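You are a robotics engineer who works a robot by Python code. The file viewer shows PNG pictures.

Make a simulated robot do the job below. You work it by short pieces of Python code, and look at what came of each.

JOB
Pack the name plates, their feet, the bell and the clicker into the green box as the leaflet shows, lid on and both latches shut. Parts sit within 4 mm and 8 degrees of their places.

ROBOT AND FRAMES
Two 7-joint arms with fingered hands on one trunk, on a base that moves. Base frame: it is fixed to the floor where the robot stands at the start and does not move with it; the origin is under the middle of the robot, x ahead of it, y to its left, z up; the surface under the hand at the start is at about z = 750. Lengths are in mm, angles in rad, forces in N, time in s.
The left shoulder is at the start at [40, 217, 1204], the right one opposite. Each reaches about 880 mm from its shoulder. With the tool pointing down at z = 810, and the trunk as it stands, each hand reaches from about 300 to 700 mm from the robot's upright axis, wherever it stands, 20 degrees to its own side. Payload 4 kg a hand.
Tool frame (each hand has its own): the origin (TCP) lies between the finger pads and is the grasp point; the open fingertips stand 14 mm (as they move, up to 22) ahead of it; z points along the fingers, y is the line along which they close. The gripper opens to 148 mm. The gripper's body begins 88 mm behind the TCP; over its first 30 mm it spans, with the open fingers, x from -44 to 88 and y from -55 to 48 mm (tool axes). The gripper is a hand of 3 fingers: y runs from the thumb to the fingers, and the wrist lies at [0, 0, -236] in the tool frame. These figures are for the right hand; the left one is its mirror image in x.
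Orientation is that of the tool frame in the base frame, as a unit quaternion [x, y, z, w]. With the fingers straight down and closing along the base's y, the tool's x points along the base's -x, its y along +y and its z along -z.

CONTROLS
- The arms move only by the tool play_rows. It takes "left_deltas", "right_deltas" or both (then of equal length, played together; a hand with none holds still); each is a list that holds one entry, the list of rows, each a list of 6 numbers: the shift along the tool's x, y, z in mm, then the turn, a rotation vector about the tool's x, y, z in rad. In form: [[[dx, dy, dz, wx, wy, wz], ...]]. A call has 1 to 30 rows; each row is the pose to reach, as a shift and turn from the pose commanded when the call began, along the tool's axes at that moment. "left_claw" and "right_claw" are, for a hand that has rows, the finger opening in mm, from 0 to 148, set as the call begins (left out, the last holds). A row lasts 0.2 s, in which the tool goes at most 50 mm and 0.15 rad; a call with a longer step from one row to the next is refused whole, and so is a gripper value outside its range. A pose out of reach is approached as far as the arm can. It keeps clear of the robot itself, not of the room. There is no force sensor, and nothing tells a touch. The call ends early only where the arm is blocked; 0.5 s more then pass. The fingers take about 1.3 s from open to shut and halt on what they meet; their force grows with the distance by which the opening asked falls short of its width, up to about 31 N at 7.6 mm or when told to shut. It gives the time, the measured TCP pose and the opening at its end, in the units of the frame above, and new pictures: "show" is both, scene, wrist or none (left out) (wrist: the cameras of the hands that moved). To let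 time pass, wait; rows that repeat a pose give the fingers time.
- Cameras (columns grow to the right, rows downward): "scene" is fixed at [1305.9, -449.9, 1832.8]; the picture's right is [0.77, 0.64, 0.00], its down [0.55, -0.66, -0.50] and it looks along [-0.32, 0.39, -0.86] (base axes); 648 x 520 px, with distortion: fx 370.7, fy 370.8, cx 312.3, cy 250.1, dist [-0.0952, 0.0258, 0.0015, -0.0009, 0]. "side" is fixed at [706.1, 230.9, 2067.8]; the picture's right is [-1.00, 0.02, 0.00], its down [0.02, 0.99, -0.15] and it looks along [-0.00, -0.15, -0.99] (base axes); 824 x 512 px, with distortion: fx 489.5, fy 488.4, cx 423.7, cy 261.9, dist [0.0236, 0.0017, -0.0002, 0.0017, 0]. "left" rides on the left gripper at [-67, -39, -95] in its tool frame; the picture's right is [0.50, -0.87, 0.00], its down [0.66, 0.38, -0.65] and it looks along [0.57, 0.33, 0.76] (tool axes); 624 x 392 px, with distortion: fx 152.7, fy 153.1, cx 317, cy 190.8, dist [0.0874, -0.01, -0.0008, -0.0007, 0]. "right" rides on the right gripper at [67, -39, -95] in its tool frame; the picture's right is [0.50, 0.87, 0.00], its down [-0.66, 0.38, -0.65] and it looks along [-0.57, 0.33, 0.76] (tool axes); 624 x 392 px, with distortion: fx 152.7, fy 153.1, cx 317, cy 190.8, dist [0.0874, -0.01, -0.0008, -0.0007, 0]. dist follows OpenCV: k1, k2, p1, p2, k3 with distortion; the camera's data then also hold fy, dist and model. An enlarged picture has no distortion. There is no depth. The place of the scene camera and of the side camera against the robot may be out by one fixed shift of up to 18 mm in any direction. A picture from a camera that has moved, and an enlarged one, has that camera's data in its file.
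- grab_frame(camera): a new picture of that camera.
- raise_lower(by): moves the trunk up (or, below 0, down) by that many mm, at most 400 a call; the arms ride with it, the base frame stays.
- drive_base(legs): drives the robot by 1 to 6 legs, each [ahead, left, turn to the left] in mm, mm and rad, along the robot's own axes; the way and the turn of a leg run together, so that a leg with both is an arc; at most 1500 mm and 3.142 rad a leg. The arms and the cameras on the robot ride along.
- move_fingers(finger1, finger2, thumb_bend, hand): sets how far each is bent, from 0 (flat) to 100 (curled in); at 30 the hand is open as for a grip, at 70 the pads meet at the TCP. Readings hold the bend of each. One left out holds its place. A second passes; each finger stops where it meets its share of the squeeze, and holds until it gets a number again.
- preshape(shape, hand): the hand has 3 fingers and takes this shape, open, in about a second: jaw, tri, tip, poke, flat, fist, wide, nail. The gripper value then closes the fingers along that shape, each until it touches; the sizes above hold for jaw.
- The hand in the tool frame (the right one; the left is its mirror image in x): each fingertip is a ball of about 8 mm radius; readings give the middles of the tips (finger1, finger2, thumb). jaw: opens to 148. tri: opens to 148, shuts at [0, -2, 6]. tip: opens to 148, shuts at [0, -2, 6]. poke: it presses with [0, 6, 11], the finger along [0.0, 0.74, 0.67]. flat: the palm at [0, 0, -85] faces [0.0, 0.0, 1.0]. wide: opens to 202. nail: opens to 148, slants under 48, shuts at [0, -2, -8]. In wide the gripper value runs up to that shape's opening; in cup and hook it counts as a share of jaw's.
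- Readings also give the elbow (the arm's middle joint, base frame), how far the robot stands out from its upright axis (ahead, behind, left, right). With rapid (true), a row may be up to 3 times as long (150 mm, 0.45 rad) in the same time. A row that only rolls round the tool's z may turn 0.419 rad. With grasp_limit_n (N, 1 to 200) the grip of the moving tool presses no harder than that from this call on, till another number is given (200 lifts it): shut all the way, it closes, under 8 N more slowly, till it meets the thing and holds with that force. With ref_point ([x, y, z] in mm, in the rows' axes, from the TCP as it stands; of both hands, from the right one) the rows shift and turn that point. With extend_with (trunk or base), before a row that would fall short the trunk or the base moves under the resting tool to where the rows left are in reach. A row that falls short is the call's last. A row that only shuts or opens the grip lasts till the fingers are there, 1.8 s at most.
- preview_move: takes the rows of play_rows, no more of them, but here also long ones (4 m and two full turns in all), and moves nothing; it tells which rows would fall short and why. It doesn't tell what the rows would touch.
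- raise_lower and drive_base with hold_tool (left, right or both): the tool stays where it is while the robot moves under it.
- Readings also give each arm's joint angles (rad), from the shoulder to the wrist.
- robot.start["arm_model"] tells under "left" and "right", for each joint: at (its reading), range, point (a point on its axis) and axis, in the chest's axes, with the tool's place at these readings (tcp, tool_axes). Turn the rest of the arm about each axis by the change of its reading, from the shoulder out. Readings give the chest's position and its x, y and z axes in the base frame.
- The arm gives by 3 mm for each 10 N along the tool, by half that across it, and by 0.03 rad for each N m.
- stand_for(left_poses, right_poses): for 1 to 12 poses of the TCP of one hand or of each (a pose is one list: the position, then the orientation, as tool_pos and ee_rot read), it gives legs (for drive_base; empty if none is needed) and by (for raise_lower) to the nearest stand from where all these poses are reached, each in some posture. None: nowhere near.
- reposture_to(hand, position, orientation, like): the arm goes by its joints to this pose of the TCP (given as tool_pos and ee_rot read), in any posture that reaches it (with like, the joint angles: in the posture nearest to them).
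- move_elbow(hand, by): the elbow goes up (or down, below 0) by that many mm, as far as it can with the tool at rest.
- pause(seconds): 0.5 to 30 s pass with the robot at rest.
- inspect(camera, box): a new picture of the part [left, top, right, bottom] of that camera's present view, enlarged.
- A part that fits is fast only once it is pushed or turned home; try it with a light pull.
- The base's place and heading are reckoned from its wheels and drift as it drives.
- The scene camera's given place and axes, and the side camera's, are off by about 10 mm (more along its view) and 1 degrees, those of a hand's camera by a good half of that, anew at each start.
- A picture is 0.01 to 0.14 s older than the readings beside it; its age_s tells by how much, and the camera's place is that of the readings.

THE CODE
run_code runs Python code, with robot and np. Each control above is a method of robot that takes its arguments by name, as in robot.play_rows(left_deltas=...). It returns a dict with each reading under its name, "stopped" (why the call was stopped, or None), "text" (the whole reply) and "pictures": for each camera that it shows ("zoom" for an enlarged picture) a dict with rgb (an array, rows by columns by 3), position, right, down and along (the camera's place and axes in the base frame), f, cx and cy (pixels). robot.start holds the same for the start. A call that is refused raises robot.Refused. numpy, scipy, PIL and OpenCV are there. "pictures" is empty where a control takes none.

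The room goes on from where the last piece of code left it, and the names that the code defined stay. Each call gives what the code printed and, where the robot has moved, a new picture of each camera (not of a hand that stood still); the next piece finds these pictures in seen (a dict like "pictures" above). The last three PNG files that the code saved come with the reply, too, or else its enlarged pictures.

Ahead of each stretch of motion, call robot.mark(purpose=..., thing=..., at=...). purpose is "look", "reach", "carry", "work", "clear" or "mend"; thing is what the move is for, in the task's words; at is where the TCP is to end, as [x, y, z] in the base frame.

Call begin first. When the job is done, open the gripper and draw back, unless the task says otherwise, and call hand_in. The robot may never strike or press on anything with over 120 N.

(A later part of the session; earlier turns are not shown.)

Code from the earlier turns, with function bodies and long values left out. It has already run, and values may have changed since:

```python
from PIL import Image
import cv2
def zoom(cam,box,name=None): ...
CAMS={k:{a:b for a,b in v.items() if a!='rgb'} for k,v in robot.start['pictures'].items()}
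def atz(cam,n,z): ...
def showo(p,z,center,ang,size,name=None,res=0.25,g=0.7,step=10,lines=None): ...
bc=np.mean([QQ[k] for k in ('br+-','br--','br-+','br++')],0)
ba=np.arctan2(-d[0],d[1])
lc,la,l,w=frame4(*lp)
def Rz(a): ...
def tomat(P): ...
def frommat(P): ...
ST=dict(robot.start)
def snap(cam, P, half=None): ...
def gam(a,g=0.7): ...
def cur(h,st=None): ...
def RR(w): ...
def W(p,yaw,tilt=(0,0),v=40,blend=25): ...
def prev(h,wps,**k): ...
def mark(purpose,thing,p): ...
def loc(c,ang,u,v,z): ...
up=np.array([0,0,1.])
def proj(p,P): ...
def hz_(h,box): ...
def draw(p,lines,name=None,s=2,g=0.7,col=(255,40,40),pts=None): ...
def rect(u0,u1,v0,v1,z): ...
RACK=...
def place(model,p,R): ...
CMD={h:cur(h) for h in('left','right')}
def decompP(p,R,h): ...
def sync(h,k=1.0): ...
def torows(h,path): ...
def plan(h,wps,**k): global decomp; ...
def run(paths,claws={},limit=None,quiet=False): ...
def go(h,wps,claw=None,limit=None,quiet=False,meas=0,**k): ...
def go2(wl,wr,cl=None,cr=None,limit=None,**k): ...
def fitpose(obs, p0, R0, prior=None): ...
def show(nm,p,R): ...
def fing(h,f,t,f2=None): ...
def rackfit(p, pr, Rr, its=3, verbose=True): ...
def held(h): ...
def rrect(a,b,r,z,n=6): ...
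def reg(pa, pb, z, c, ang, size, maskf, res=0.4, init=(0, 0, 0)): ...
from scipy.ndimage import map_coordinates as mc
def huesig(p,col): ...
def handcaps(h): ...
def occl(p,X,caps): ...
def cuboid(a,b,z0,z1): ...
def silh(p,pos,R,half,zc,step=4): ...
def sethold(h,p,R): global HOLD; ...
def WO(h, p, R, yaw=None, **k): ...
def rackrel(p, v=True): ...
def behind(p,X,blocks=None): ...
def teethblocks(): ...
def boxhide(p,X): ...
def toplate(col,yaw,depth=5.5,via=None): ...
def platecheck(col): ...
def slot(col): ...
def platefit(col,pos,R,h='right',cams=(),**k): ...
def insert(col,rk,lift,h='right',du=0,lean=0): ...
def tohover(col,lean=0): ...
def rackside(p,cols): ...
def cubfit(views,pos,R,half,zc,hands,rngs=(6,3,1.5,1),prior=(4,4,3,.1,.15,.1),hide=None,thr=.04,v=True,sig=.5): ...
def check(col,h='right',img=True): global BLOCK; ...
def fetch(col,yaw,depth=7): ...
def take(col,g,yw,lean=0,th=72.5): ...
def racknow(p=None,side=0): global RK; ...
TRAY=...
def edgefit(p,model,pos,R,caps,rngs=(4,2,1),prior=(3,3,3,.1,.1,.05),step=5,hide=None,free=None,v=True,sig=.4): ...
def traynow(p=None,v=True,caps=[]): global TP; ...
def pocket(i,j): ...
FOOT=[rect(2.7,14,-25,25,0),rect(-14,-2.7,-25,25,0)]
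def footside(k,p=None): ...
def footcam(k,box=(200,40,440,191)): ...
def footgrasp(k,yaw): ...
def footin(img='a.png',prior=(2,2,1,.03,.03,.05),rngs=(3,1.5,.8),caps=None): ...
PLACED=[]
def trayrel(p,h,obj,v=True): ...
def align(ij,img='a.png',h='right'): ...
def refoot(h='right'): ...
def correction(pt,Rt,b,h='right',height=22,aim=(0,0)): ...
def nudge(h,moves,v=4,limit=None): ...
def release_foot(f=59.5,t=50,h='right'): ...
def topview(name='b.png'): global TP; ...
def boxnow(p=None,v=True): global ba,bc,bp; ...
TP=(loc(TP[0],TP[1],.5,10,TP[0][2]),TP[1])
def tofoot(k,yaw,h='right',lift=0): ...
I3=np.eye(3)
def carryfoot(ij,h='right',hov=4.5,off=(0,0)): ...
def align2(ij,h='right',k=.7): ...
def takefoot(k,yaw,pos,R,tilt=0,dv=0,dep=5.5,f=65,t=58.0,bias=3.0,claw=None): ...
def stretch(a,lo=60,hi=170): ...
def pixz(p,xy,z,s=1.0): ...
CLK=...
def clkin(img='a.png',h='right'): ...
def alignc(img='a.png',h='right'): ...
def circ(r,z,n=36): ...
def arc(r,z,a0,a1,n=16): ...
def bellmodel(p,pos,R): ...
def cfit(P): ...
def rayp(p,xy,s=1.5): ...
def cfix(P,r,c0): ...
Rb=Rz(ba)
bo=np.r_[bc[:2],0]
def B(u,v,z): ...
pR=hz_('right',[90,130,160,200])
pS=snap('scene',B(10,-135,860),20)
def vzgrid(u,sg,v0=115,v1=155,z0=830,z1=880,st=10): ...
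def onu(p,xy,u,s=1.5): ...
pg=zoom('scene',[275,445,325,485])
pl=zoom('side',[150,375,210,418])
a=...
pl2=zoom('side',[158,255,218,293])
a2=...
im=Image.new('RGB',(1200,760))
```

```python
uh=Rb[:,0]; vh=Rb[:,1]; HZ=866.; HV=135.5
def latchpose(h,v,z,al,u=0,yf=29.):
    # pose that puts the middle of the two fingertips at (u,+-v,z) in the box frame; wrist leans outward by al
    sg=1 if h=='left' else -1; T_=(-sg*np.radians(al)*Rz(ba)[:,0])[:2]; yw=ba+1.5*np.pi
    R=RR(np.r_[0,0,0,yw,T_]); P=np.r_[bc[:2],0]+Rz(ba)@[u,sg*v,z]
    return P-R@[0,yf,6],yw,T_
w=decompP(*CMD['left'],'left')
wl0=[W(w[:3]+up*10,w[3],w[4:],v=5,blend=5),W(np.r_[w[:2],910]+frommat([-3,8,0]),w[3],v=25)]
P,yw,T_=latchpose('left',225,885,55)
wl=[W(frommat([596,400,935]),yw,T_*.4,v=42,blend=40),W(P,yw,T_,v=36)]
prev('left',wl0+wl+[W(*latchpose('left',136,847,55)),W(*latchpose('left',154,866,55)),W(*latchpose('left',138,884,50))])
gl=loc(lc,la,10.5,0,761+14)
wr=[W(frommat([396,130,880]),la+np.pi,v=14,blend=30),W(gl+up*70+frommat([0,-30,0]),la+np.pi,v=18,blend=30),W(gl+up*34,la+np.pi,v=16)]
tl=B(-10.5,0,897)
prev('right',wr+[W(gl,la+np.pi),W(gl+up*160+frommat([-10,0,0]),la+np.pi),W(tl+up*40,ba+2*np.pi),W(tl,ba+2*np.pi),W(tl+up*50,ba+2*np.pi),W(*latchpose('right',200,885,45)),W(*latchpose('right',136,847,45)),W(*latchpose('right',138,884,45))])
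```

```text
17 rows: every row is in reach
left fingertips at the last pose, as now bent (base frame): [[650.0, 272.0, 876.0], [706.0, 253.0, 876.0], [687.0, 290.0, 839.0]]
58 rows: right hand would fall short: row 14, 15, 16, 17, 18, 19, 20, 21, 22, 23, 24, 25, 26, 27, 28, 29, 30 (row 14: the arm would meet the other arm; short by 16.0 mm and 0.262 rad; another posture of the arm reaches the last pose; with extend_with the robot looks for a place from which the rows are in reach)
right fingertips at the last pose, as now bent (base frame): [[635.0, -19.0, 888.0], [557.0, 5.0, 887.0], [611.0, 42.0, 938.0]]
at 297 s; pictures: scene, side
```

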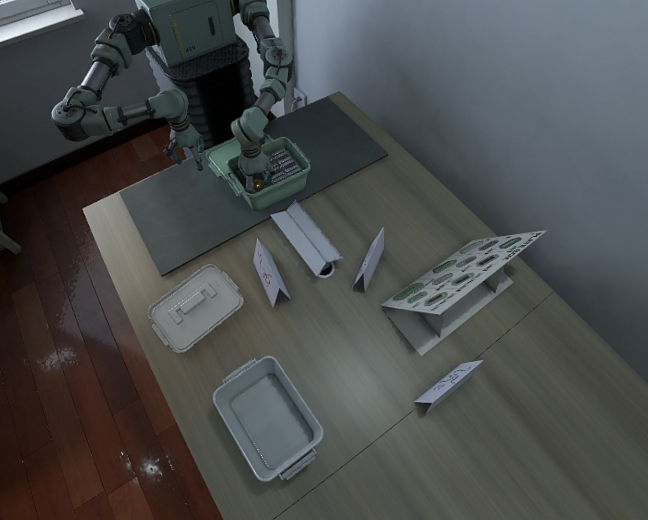

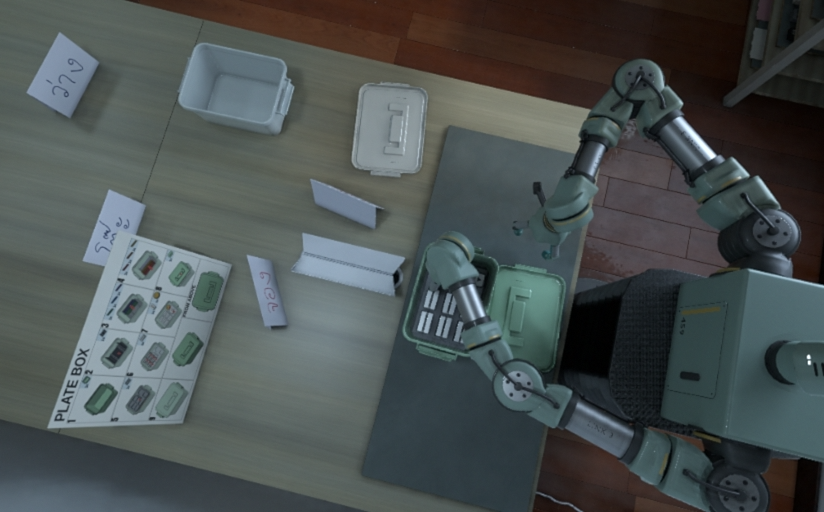

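```python
go('left',wl0,quiet=True)
mark('reach','lid',gl)
go2(wl,wr)
print('elbows',tomat(np.array(ST['left_elbow'])),tomat(np.array(ST['right_elbow'])))
topview('b.png')
LIDH=[np.array([[u,v,z] for u,v in L],float) for L,z in [([(3.5,-36),(3.5,36),(31,36),(31,-36),(3.5,-36)],768),([(43.5,-73),(43.5,73),(-8,73),(-8,56),(28,56)],766),([(43.5,-73),(-8,-73),(-8,-56),(28,-56)],766)]]
lo=np.r_[lc[:2],0]
p=hz_('right',[200,70,440,221]); draw(p,place(LIDH,lo,Rz(la)),'a.png',1.6,.9); draw(p,[],'c.png',1.6,.9)
```

```text
left mat [592.2 532.5 865.4] yaw 267.71 tilt [-54.54, 2.17] open 39.1 q [0.95, 0.76, -0.93, 1.07, -1.61, 1.71, 1.08] t 302.5
  rows 14 err [-0.3  2.7  0.8] [-0.31, 0.48, 0.15]
right mat [394.3 280.  806.2] yaw 182.97 tilt [-0.07, -0.09] open 79.2 q [1.23, 0.3, -1.66, 2.05, -2.56, 1.89, 1.12] t 302.5
  rows 14 err [ 0.   2.3 -2.8] [0.07, -0.09, -0.07]
elbows [ 319.9  742.4 1031. ] [ 413.3   -2.  1062.1]
box shift [-7.7  6.6] -1.85 corr 0.52 -> [583.9 283.4 868.3]
tray in box [-0.8  1.5] -0.17
at 303 s; pictures: scene, right, left, side, b.png, a.png, c.png
```

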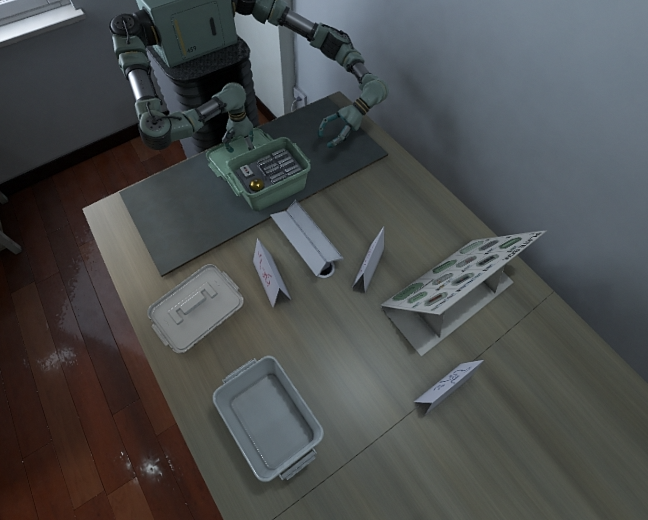

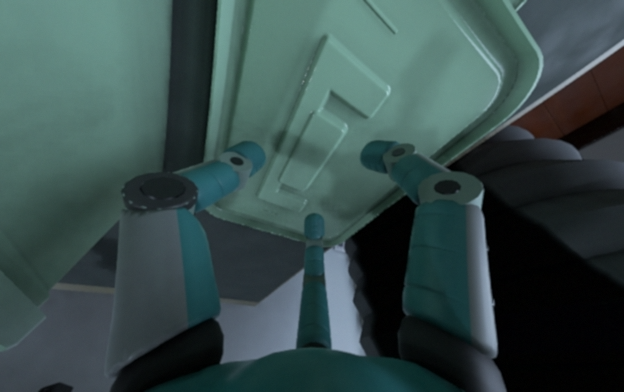

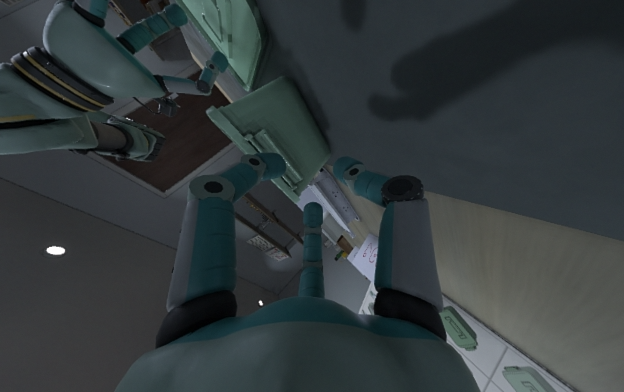

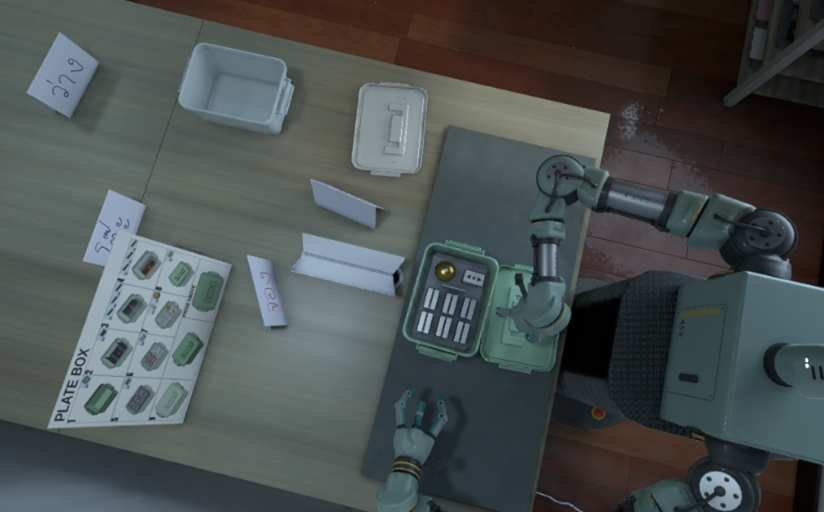

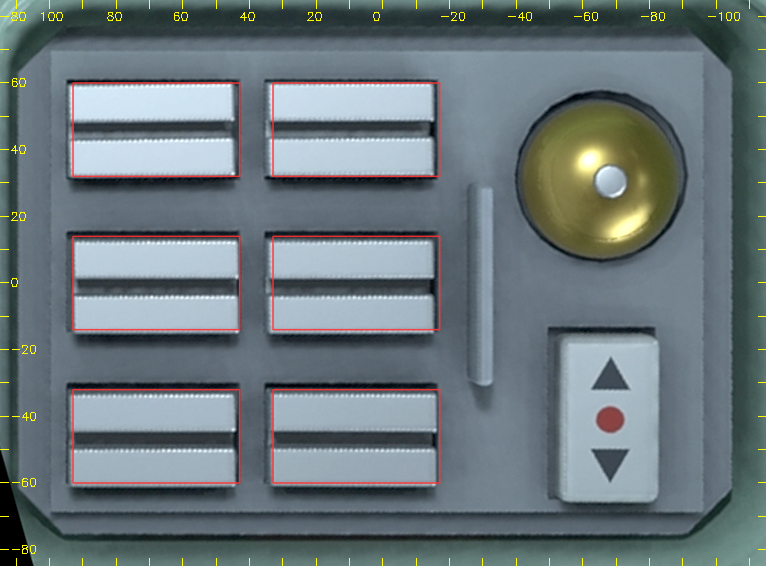

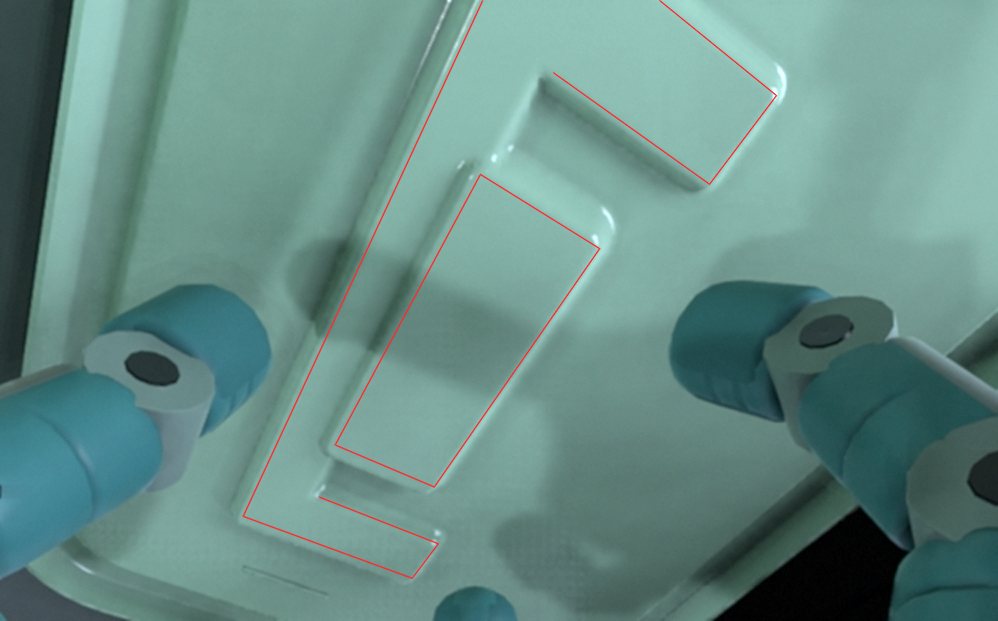

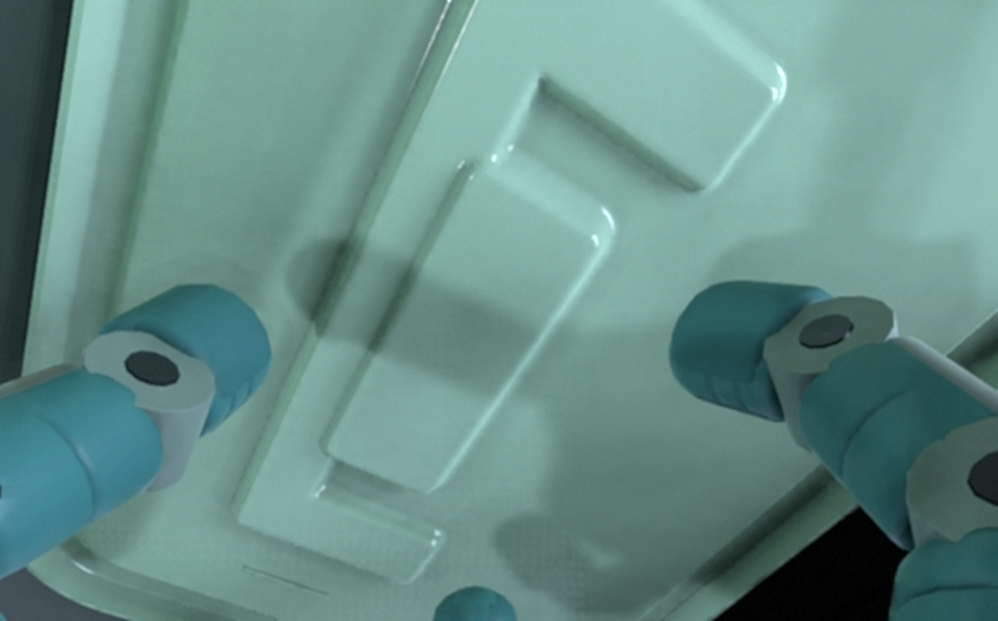

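```python
pA=snap('side',bc,80)
def edgepos(p,z,axis,guess,rng,others,w=2.5):
    g=cv2.cvtColor(p['rgb'],cv2.COLOR_RGB2GRAY).astype(np.float32); s_=np.arange(guess-w,guess+w,.05); prof=0
    for o in others:
        X=np.array([B(x,o,z) if axis==0 else B(o,x,z) for x in s_]); q=proj(p,X); prof=prof+mc(g,[q[:,1],q[:,0]],order=3)
    d=np.abs(prof[12:]-prof[:-12]); return s_[6+d.argmax()]
oo=np.r_[np.arange(-68,-53,1.5),np.arange(53,68,1.5)]
e=[edgepos(pA,876,0,93.5,2,np.arange(-90,90,4)),edgepos(pA,876,0,-93.5,2,np.arange(-90,90,4)),edgepos(pA,876,1,124.5,2,oo),edgepos(pA,876,1,-124.5,2,oo)]
print('rim',np.round(e,2).tolist(),'centre',round((e[0]+e[1])/2,2),round((e[2]+e[3])/2,2))
pB=snap('side',B(0,-60,850),40)
kb,_=edgefit(pB,[circ(5,0,12)],B(30,-65,867),I3,[],rngs=(2,1,.5),prior=(3,3,.01,.001,.001,.001),step=1,v=False); print('knob',((kb-bo)@Rb).round(2).tolist())
kb,_=edgefit(pB,[circ(23.5,0,36)],B(30,-65,843),I3,[],rngs=(1,.5),prior=(3,3,.01,.001,.001,.001),step=2,v=False); print('dome',((kb-bo)@Rb).round(2).tolist())
kc,Rk_=edgefit(pB,CLK,B(-42,-67.5,853.5),Rb,[],rngs=(2,1,.5),prior=(3,3,.01,.001,.001,.05),step=1,v=False); print('clicker',((kc-bo)@Rb).round(2).tolist(),np.degrees(np.arctan2(Rk_[1,0],Rk_[0,0])-ba).round(2))
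for ij in PLACED:
    kf,Rf=edgefit(pA,FOOT,pocket(*ij),Rb,[],rngs=(1.8,1,.5),prior=(3,3,.01,.001,.001,.05),step=2,v=False); print(ij,(((kf-bo)@Rb)[:2]-[46*ij[0],8+60*ij[1]]).round(2).tolist(),np.degrees(np.arctan2(Rf[1,0],Rf[0,0])-ba).round(2))
showo(pA,876,B(0,0,876),ba,(210,300),'a.png',res=.28)
showo(pB,841,B(0,-62,841),ba,(150,90),'b.png',res=.16,lines=[circ(26,0)[:,:2]+[32,-6],rect(-66,-14,-22,10,0)[:,:2]])
```

```text
rim [93.55, -93.8, 124.2, -124.3] centre -0.13 -0.05
knob [29.12, -65.01, 867.0]
dome [30.6, -64.42, 843.0]
clicker [-42.44, -66.77, 853.5] -0.45
(-1, 1) [-1.99, 2.79] 0.02
(-1, 0) [-2.07, 2.69] -0.36
(0, 1) [-1.89, 1.66] -0.03
(0, 0) [-2.13, 3.11] 0.05
(1, 0) [-0.99, 2.91] 0.06
(1, 1) [-1.01, 2.7] 0.48
at 303 s; pictures: a.png, b.png
```

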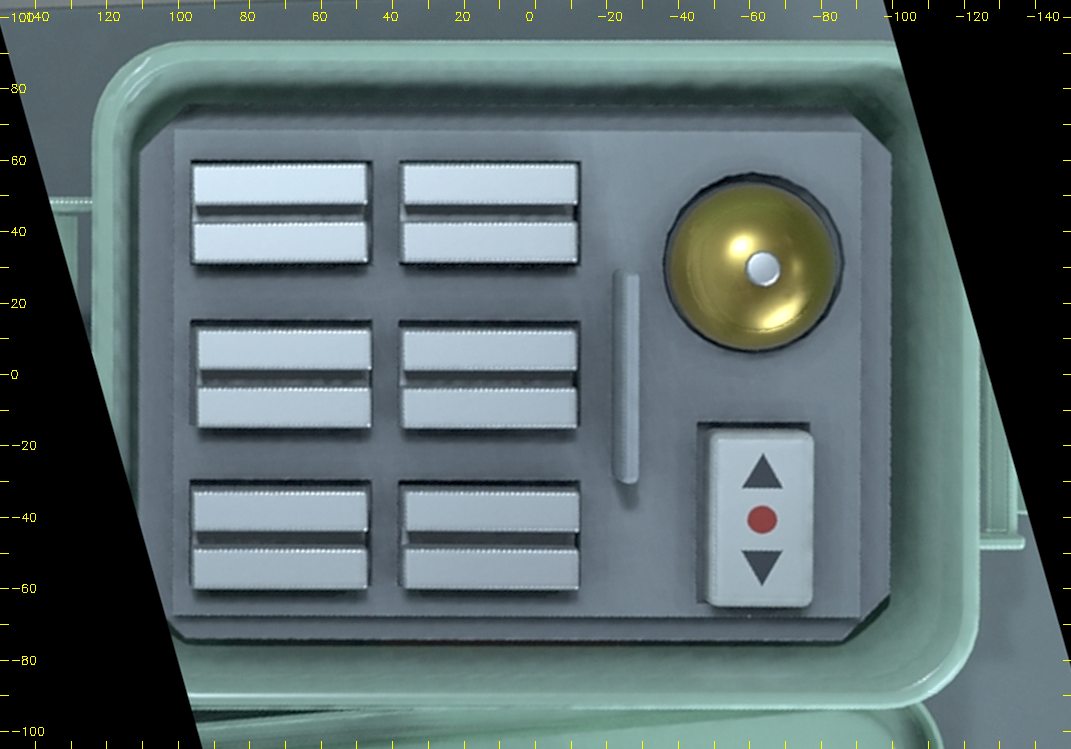

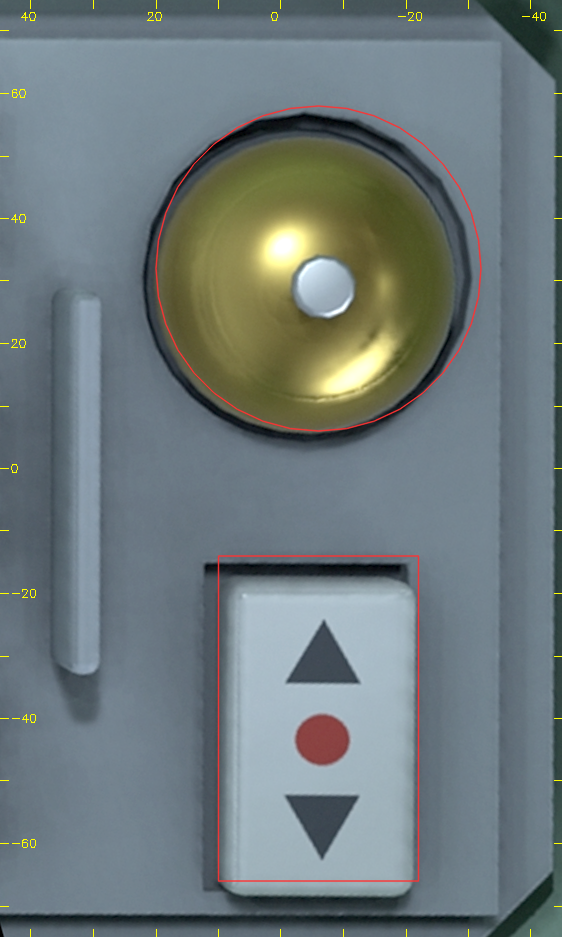

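```python
h='left'; ywt=ba+1.5*np.pi; Tt=(-np.radians(10)*uh)[:2]; Rth=RR(np.r_[0,0,0,ywt,Tt])
def thumbat(u,v,z,r=42.): return B(u,v,z)-Rth@[0,-r,6]
P1=thumbat(20.5,-12.5,874); mark('mend','tray',thumbat(22,-20.5,858))
wl=[W(frommat([598,420,945]),ywt,Tt*3,v=40,blend=40),W(np.r_[P1[:2],935]+frommat([0,12,0]),ywt,Tt,v=38,blend=25),W(P1,ywt,Tt,v=20)]
prev(h,wl+[W(thumbat(22,-20.5,858),ywt,Tt)])
print(tomat(P1))
```

```text
13 rows: every row is in reach
left fingertips at the last pose, as now bent (base frame): [[606.0, 50.0, 868.0], [661.0, 32.0, 868.0], [647.0, 84.0, 860.0]]
[602.6 229.9 887.2]
at 303 s; pictures: scene, side
```

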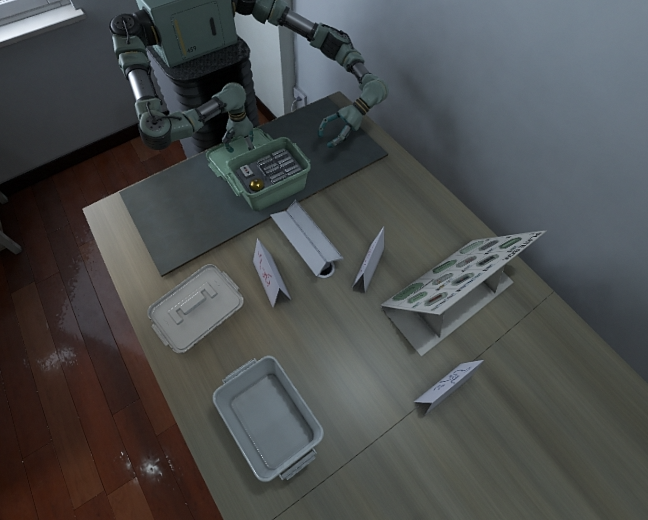

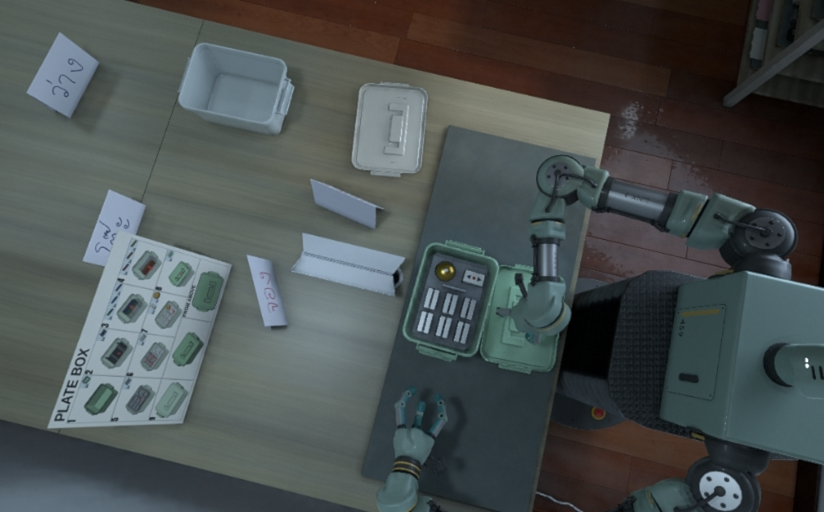

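```python
go(h,wl,claw=63)
def thumbcheck(img='a.png'):
    p0,R0=cur('left'); tips=p0+np.array(ST['left_fingertips'])@R0.T
    p=hz_('left',[170,50,460,232]); pt,Rt=trayrel(p,'left',[(loc(TP[0],TP[1],31,-67,850),Rz(TP[1]),np.array([24,24,16.])),(loc(TP[0],TP[1],-41,-69,843.7),Rz(TP[1]),np.array([26,16,11.]))])
    print('tray seen off',((pt-TP[0])@Rb).round(1).tolist(),'tips in box',((tips-bo)@Rb).round(1).tolist())
    FIN=[rect(-30,30,-32,-27,31.5)]
    draw(p,place(TRAY[:9]+FIN,pt,Rt),img,1.6,.6,pts=tips)
    ps=snap('scene',B(21,-20,860),20); draw(ps,place(FIN,TP[0],Rz(TP[1])),'b.png',1.3,.6,pts=tips)
    return pt,Rt,tips
pt,Rt,tips=thumbcheck()
```

```text
left mat [603.  231.  887.5] yaw 267.97 tilt [-10.2, 0.34] open 61.8 q [1.36, 0.05, -1.4, 1.15, -2.29, 1.78, 2.04] t 306.4
  rows 12 err [0.4 1.1 0.3] [-0.02, -0.2, 0.04]
edges 84 med 0.37
tray seen off [0.1, 0.7, 0.9] tips in box [[-13.5, -71.8, 884.8], [55.5, -72.4, 885.7], [21.0, -14.1, 874.9]]
at 306 s; pictures: scene, left, side, a.png, b.png
```

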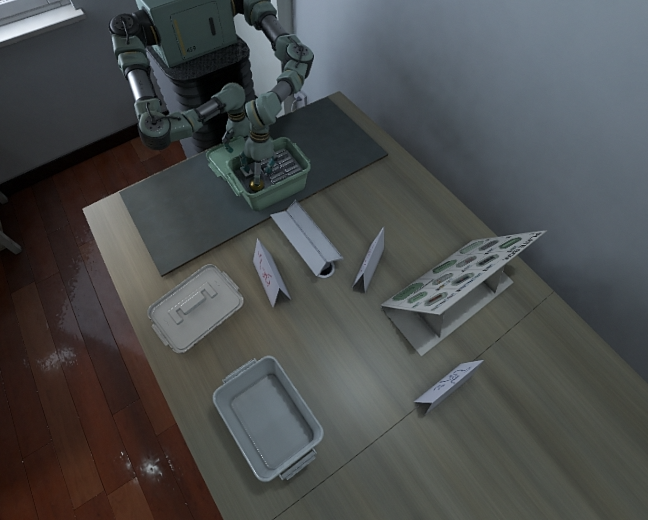

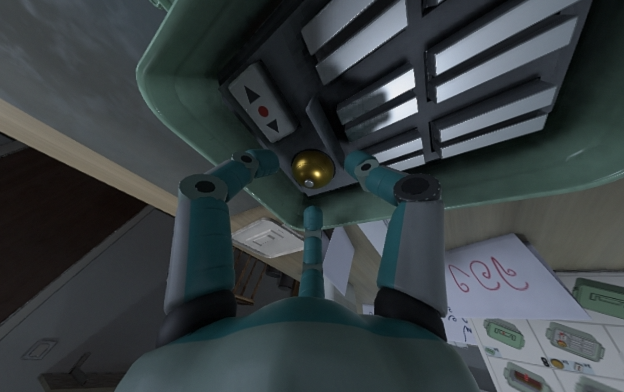

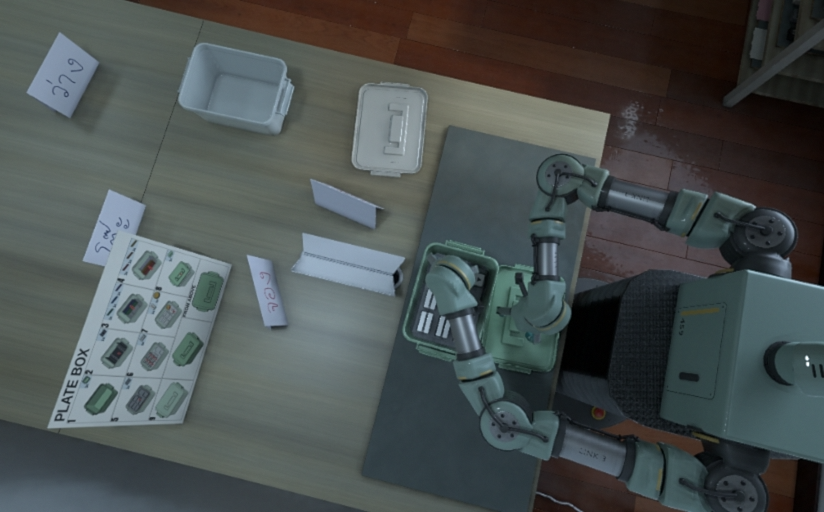

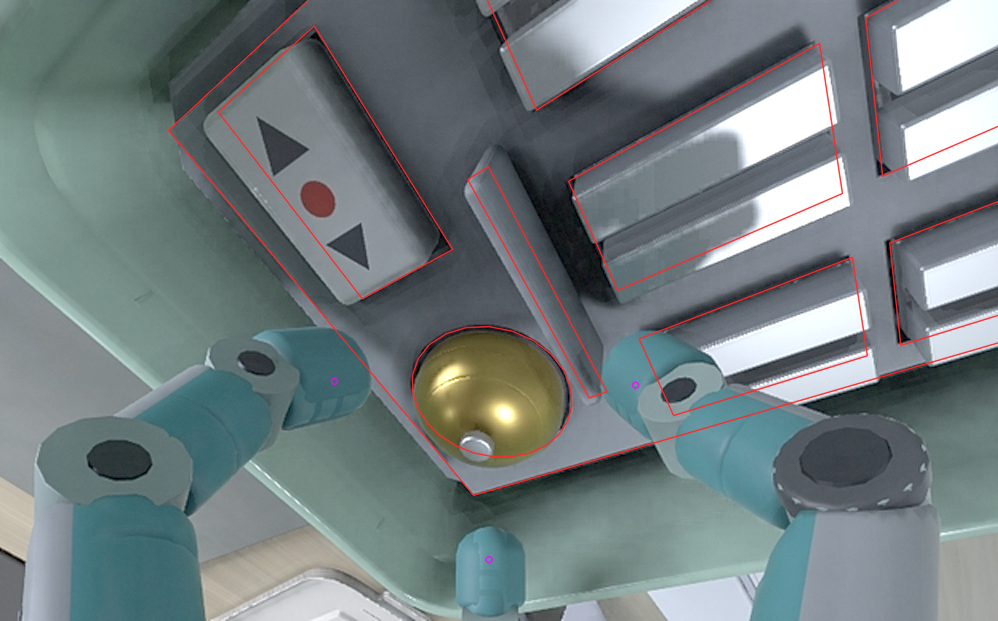

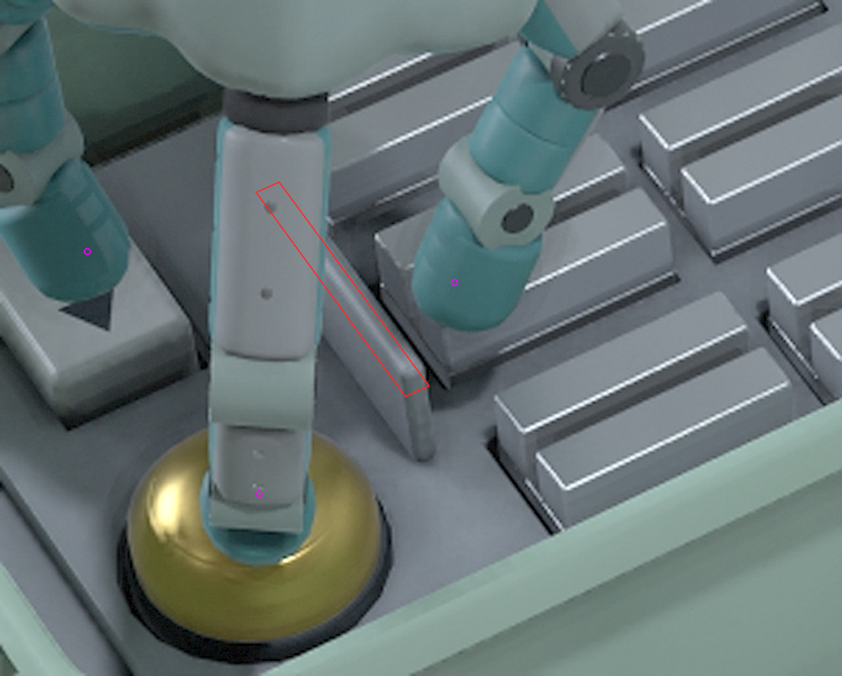

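```python
piv=tips[2]
mv=lambda u,v,z:(Rb@np.array([u,v,z],float),I3,piv)
nudge(h,[mv(-.3,.6,-16),mv(-.3,-2.2,-16),mv(1.6,-5.6,-16)],v=2.5)
def feetnow(which=((-1,1),(0,1),(1,1))):
    boxnow(); pA=snap('side',bc,80); global TP
    for ij in which:
        kf,Rf=edgefit(pA,FOOT,B(46*ij[0]-1,8+60*ij[1]+1.2,855.7),Rb,[],rngs=(2.5,1,.5),prior=(3,3,.01,.001,.001,.05),step=2,v=False); print(ij,(((kf-np.r_[bc[:2],0])@Rz(ba))[:2]-[46*ij[0],8+60*ij[1]]).round(2).tolist(),np.degrees(np.arctan2(Rf[1,0],Rf[0,0])-ba).round(2))
    return pA
pA=feetnow(((1,1),(1,0)))
showo(pA,855.7,B(0,0,855.7),ba,(190,250),'c.png',res=.3,lines=[rect(46*i-14,46*i+14,60*j-17,60*j+33,0)[:,:2] for i,j in PLACED])
pt,Rt,tips=thumbcheck()
```

```text
box shift [-7.6  6.6] -1.84 corr 0.52 -> [583.9 283.3 868.3]
(1, 1) [-0.97, 2.63] 0.51
(1, 0) [-0.88, 2.48] 0.22
edges 68 med 0.41
tray seen off [1.5, -0.8, -0.3] tips in box [[-11.2, -78.9, 868.1], [57.8, -79.5, 869.1], [22.9, -19.2, 858.0]]
at 309 s; pictures: scene, left, side, c.png, a.png, b.png
```

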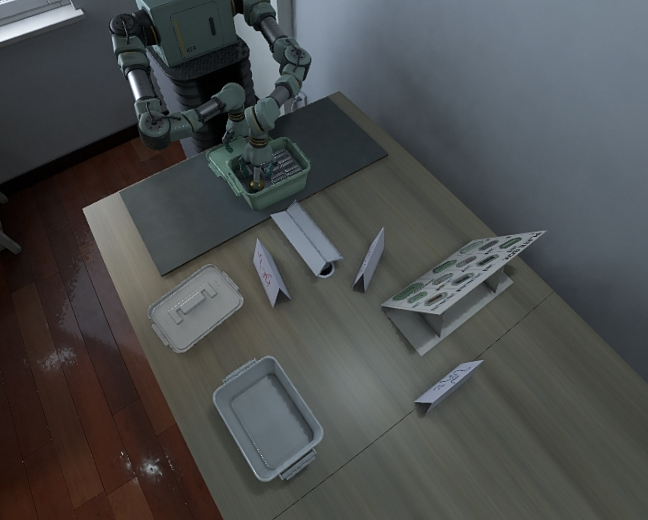

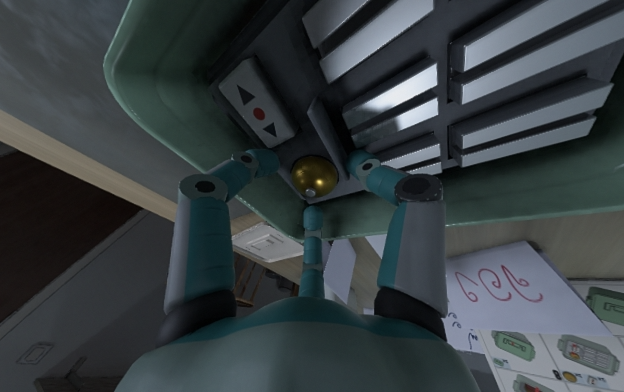

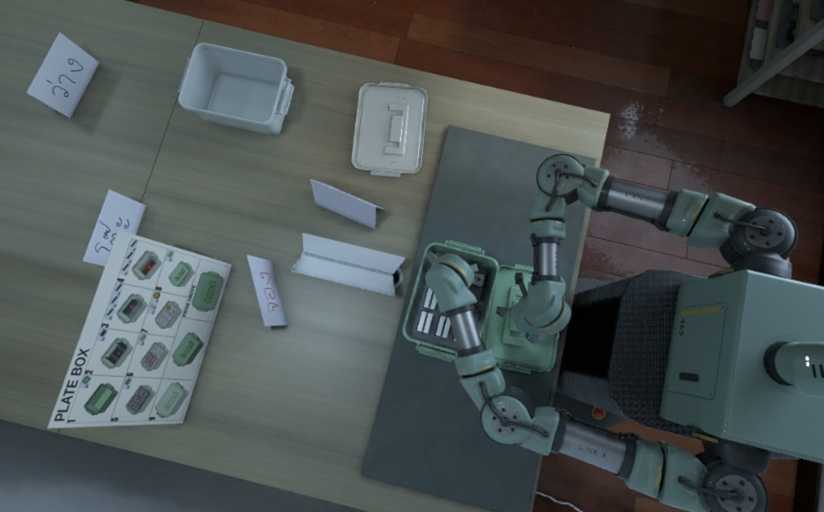

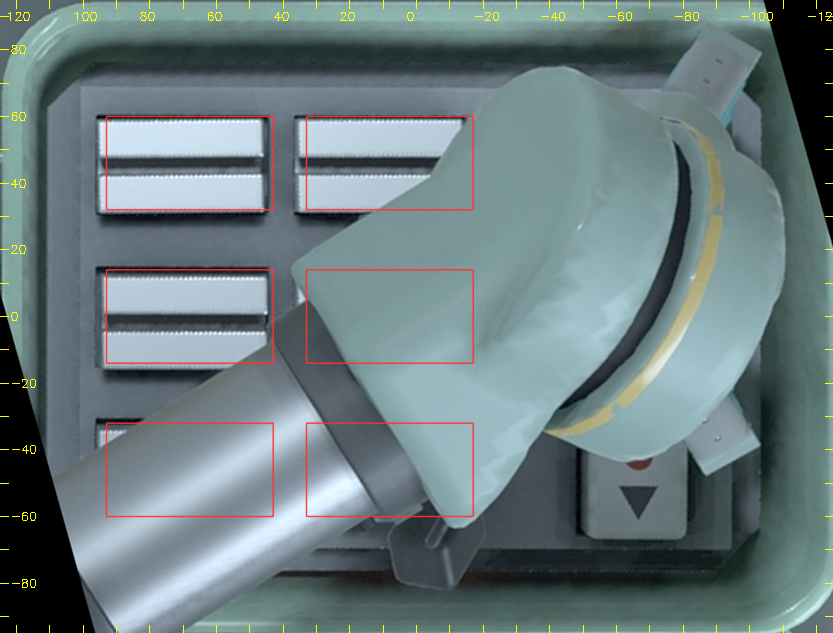

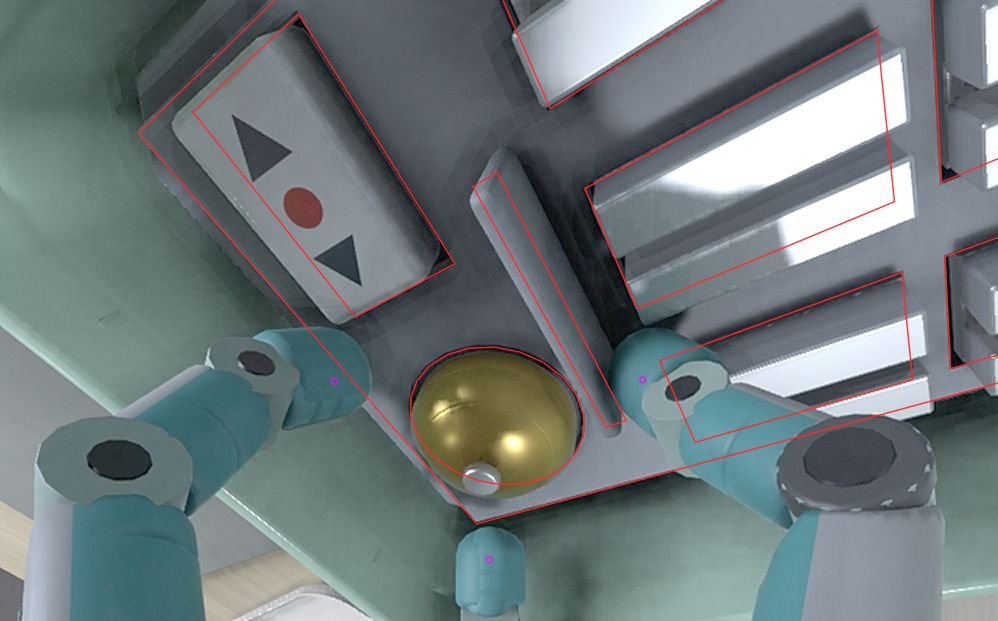

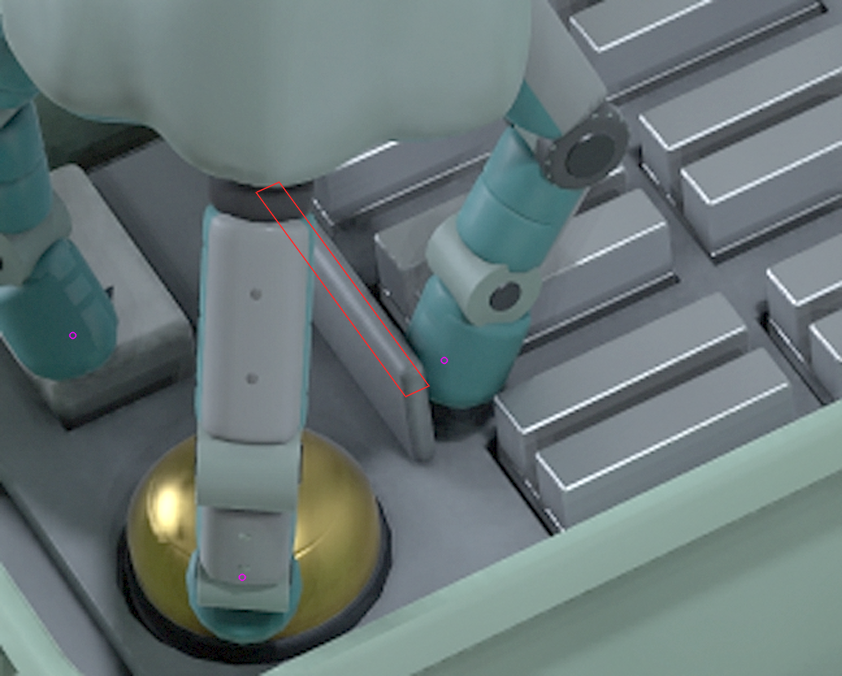

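```python
nudge(h,[mv(1.6,-2.8,0)],v=1.2)
pA=feetnow(((1,1),(1,0)))
showo(pA,855.7,B(0,0,855.7),ba,(190,250),'c.png',res=.3,lines=[rect(46*i-14,46*i+14,60*j-17,60*j+33,0)[:,:2] for i,j in PLACED])
pt,Rt,tips=thumbcheck(None); print(ST['left_fingertips'])
```

```text
box shift [-7.6  6.6] -1.84 corr 0.52 -> [583.9 283.3 868.3]
(1, 1) [0.36, -0.47] 0.3
(1, 0) [0.22, -0.58] -0.01
edges 29 med 0.2
tray seen off [2.3, 0.1, -1.7] tips in box [[-10.8, -82.5, 869.2], [58.2, -83.1, 870.2], [23.7, -23.7, 859.5]]
[[-34.4, 19.4, 6.3], [34.6, 20.1, 5.5], [0.0, -40.2, 5.6]]
at 309 s; pictures: scene, left, side, c.png, b.png
```

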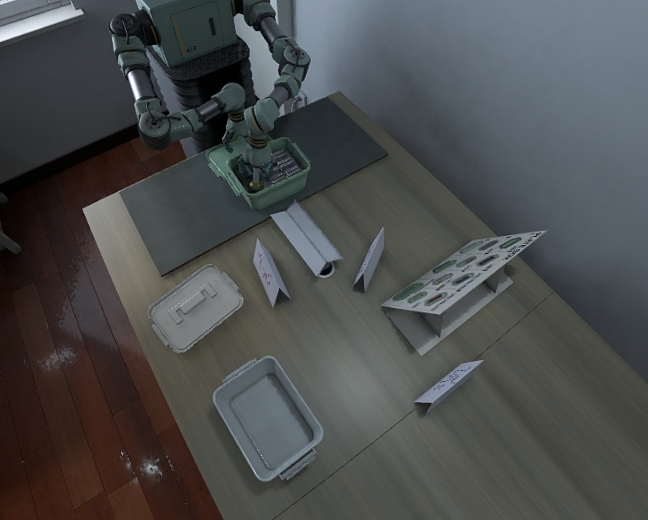

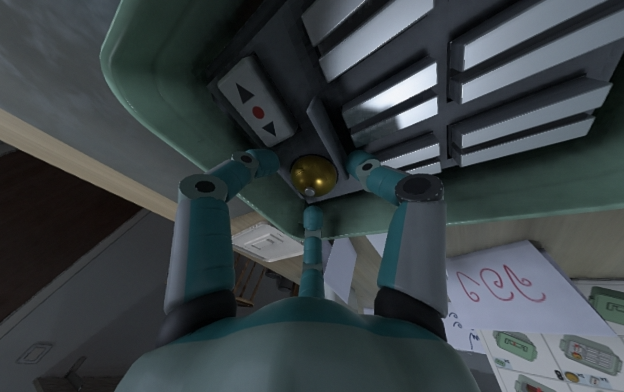

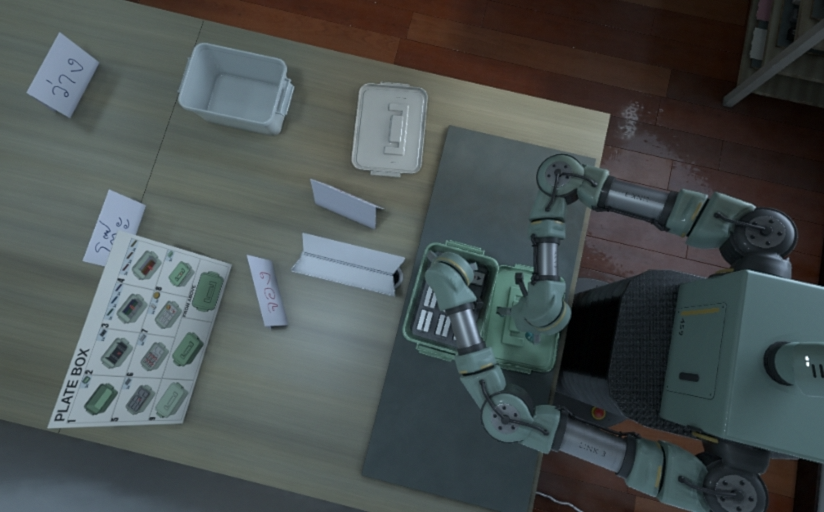

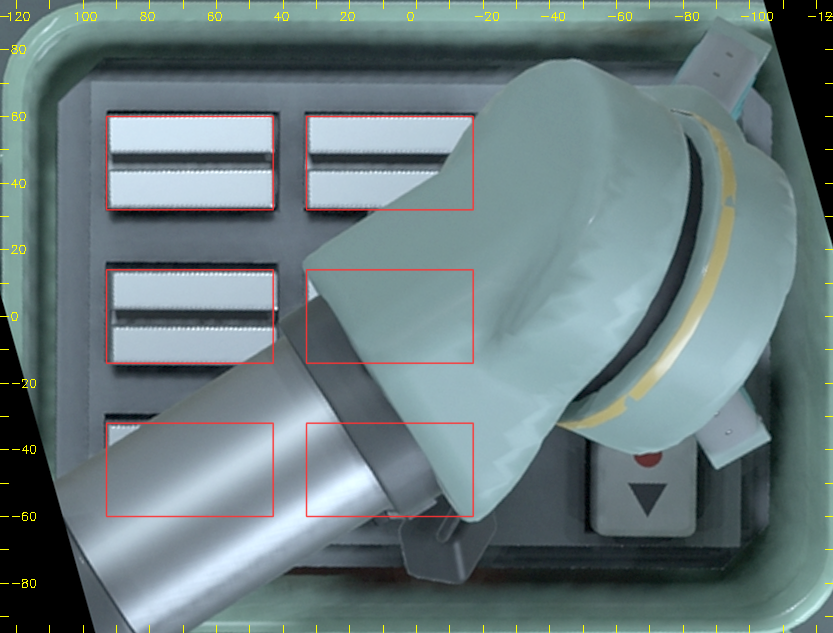

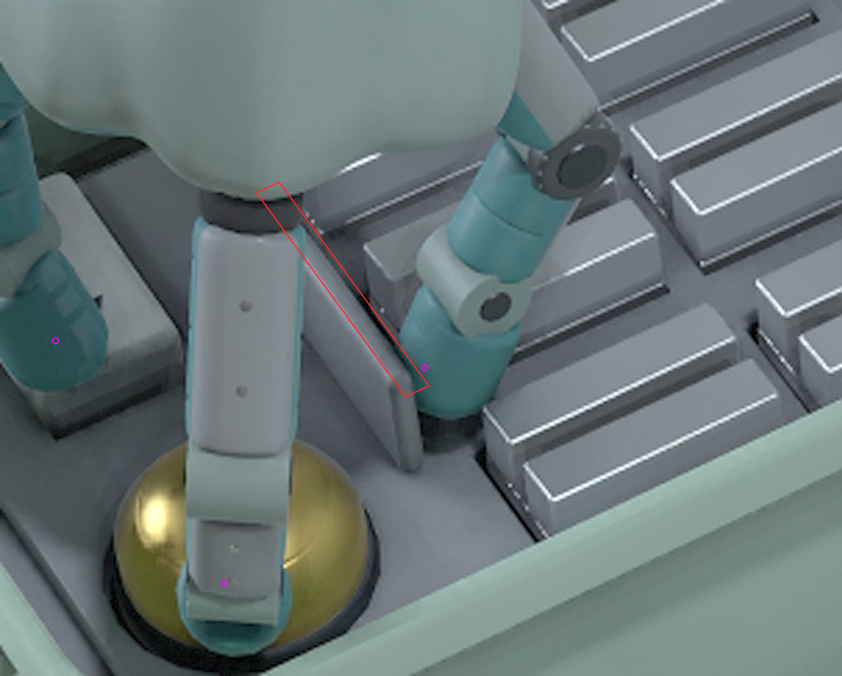

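```python
w=decompP(*CMD['left'],'left'); P,yw,T_=latchpose('left',225,885,55); mark('clear','tray',P)
go('left',[W(w[:3]+Rb@[-1.2,3.5,3],w[3],w[4:],v=4,blend=2),W(w[:3]+Rb@[-1.2,5,18],w[3],w[4:],v=14,blend=8),W(np.r_[w[:2],935]+frommat([0,25,0]),w[3],w[4:],v=36,blend=25),W(frommat([596,420,945]),yw,T_*.5,v=42,blend=40),W(P,yw,T_,v=36)])
pA=feetnow(PLACED); bo=np.r_[bc[:2],0]; Rb=Rz(ba)
pB=snap('side',B(0,-60,850),40)
kb,_=edgefit(pB,[circ(5,0,12)],B(30,-68,867),I3,[],rngs=(2,1,.5),prior=(3,3,.01,.001,.001,.001),step=1,v=False); print('bell',(((kb-bo)@Rb)[:2]-[32,-68]).round(2).tolist())
kc,Rk_=edgefit(pB,CLK,B(-41.4,-70,853.5),Rb,[],rngs=(2,1,.5),prior=(3,3,.01,.001,.001,.05),step=1,v=False); print('clicker',(((kc-bo)@Rb)[:2]-[-40,-68]).round(2).tolist(),np.degrees(np.arctan2(Rk_[1,0],Rk_[0,0])-ba).round(2))
TP=(B(.3,-1.6,TP[0][2]),TP[1]); topview('b.png')
print([x.round(1).tolist() for x in RACK])
a=showo(pA,826,B(0,0,826),ba,(200,270),None,res=.25,g=.45); Image.fromarray(stretch(a,40,220)).save('a.png')
```

```text
left mat [594.3 529.  865. ] yaw 268.33 tilt [-55.03, 1.7] open 62.7 q [0.94, 0.75, -0.92, 1.06, -1.6, 1.69, 1.09] t 313.3
  rows 13 err [ 1.8 -0.7  0.4] [0.32, -0.12, -0.19]
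box shift [-7.7  6.6] -1.85 corr 0.52 -> [583.9 283.3 868.3]
(-1, 1) [-0.48, -0.29] -0.2
(-1, 0) [-0.78, -0.43] -0.55
(0, 1) [-0.4, 0.45] -0.25
(0, 0) [-0.83, -0.17] -0.17
(1, 0) [0.32, -0.46] -0.15
(1, 1) [0.52, -0.69] 0.33
bell [-1.79, -0.39]
clicker [-1.4, -1.88] -0.66
box shift [-7.7  6.6] -1.85 corr 0.52 -> [583.9 283.3 868.3]
tray in box [ 0.2 -1.7] -0.37
[[[-58.0, -38.0, 5.6], [-42.0, -38.0, 5.6], [-42.0, 38.0, 5.6], [-58.0, 38.0, 5.6], [-58.0, -38.0, 5.6]], [[-38.0, -38.0, 5.6], [-22.0, -38.0, 5.6], [-22.0, 38.0, 5.6], [-38.0, 38.0, 5.6], [-38.0, -38.0, 5.6]], [[-18.0, -38.0, 5.6], [-2.0, -38.0, 5.6], [-2.0, 38.0, 5.6], [-18.0, 38.0, 5.6], [-18.0, -38.0, 5.6]], [[2.0, -38.0, 5.6], [18.0, -38.0, 5.6], [18.0, 38.0, 5.6], [2.0, 38.0, 5.6], [2.0, -38.0, 5.6]], [[22.0, -38.0, 5.6], [38.0, -38.0, 5.6], [38.0, 38.0, 5.6], [22.0, 38.0, 5.6], [22.0, -38.0, 5.6]], [[42.0, -38.0, 5.6], [58.0, -38.0, 5.6], [58.0, 38.0, 5.6], [42.0, 38.0, 5.6], [42.0, -38.0, 5.6]], [[-61.0, 77.5, 69.5], [61.0, 77.5, 69.5], [61.0, 82.5, 69.5], [-61.0, 82.5, 69.5], [-61.0, 77.5, 69.5]], [[-61.0, -77.5, 69.5], [61.0, -77.5, 69.5], [61.0, -82.5, 69.5], [-61.0, -82.5, 69.5], [-61.0, -77.5, 69.5]], [[70.5, 87.0, 4.5], [54.5, 102.5, 4.5], [-54.5, 102.5, 4.5], [-70.5, 87.0, 4.5], [-70.5, -87.0, 4.5], [-54.5, -102.5, 4.5], [54.5, -102.5, 4.5], [70.5, -87.0, 4.5], [70.5, 87.0, 4.5]]]
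at 313 s; pictures: scene, left, side, b.png, a.png
```

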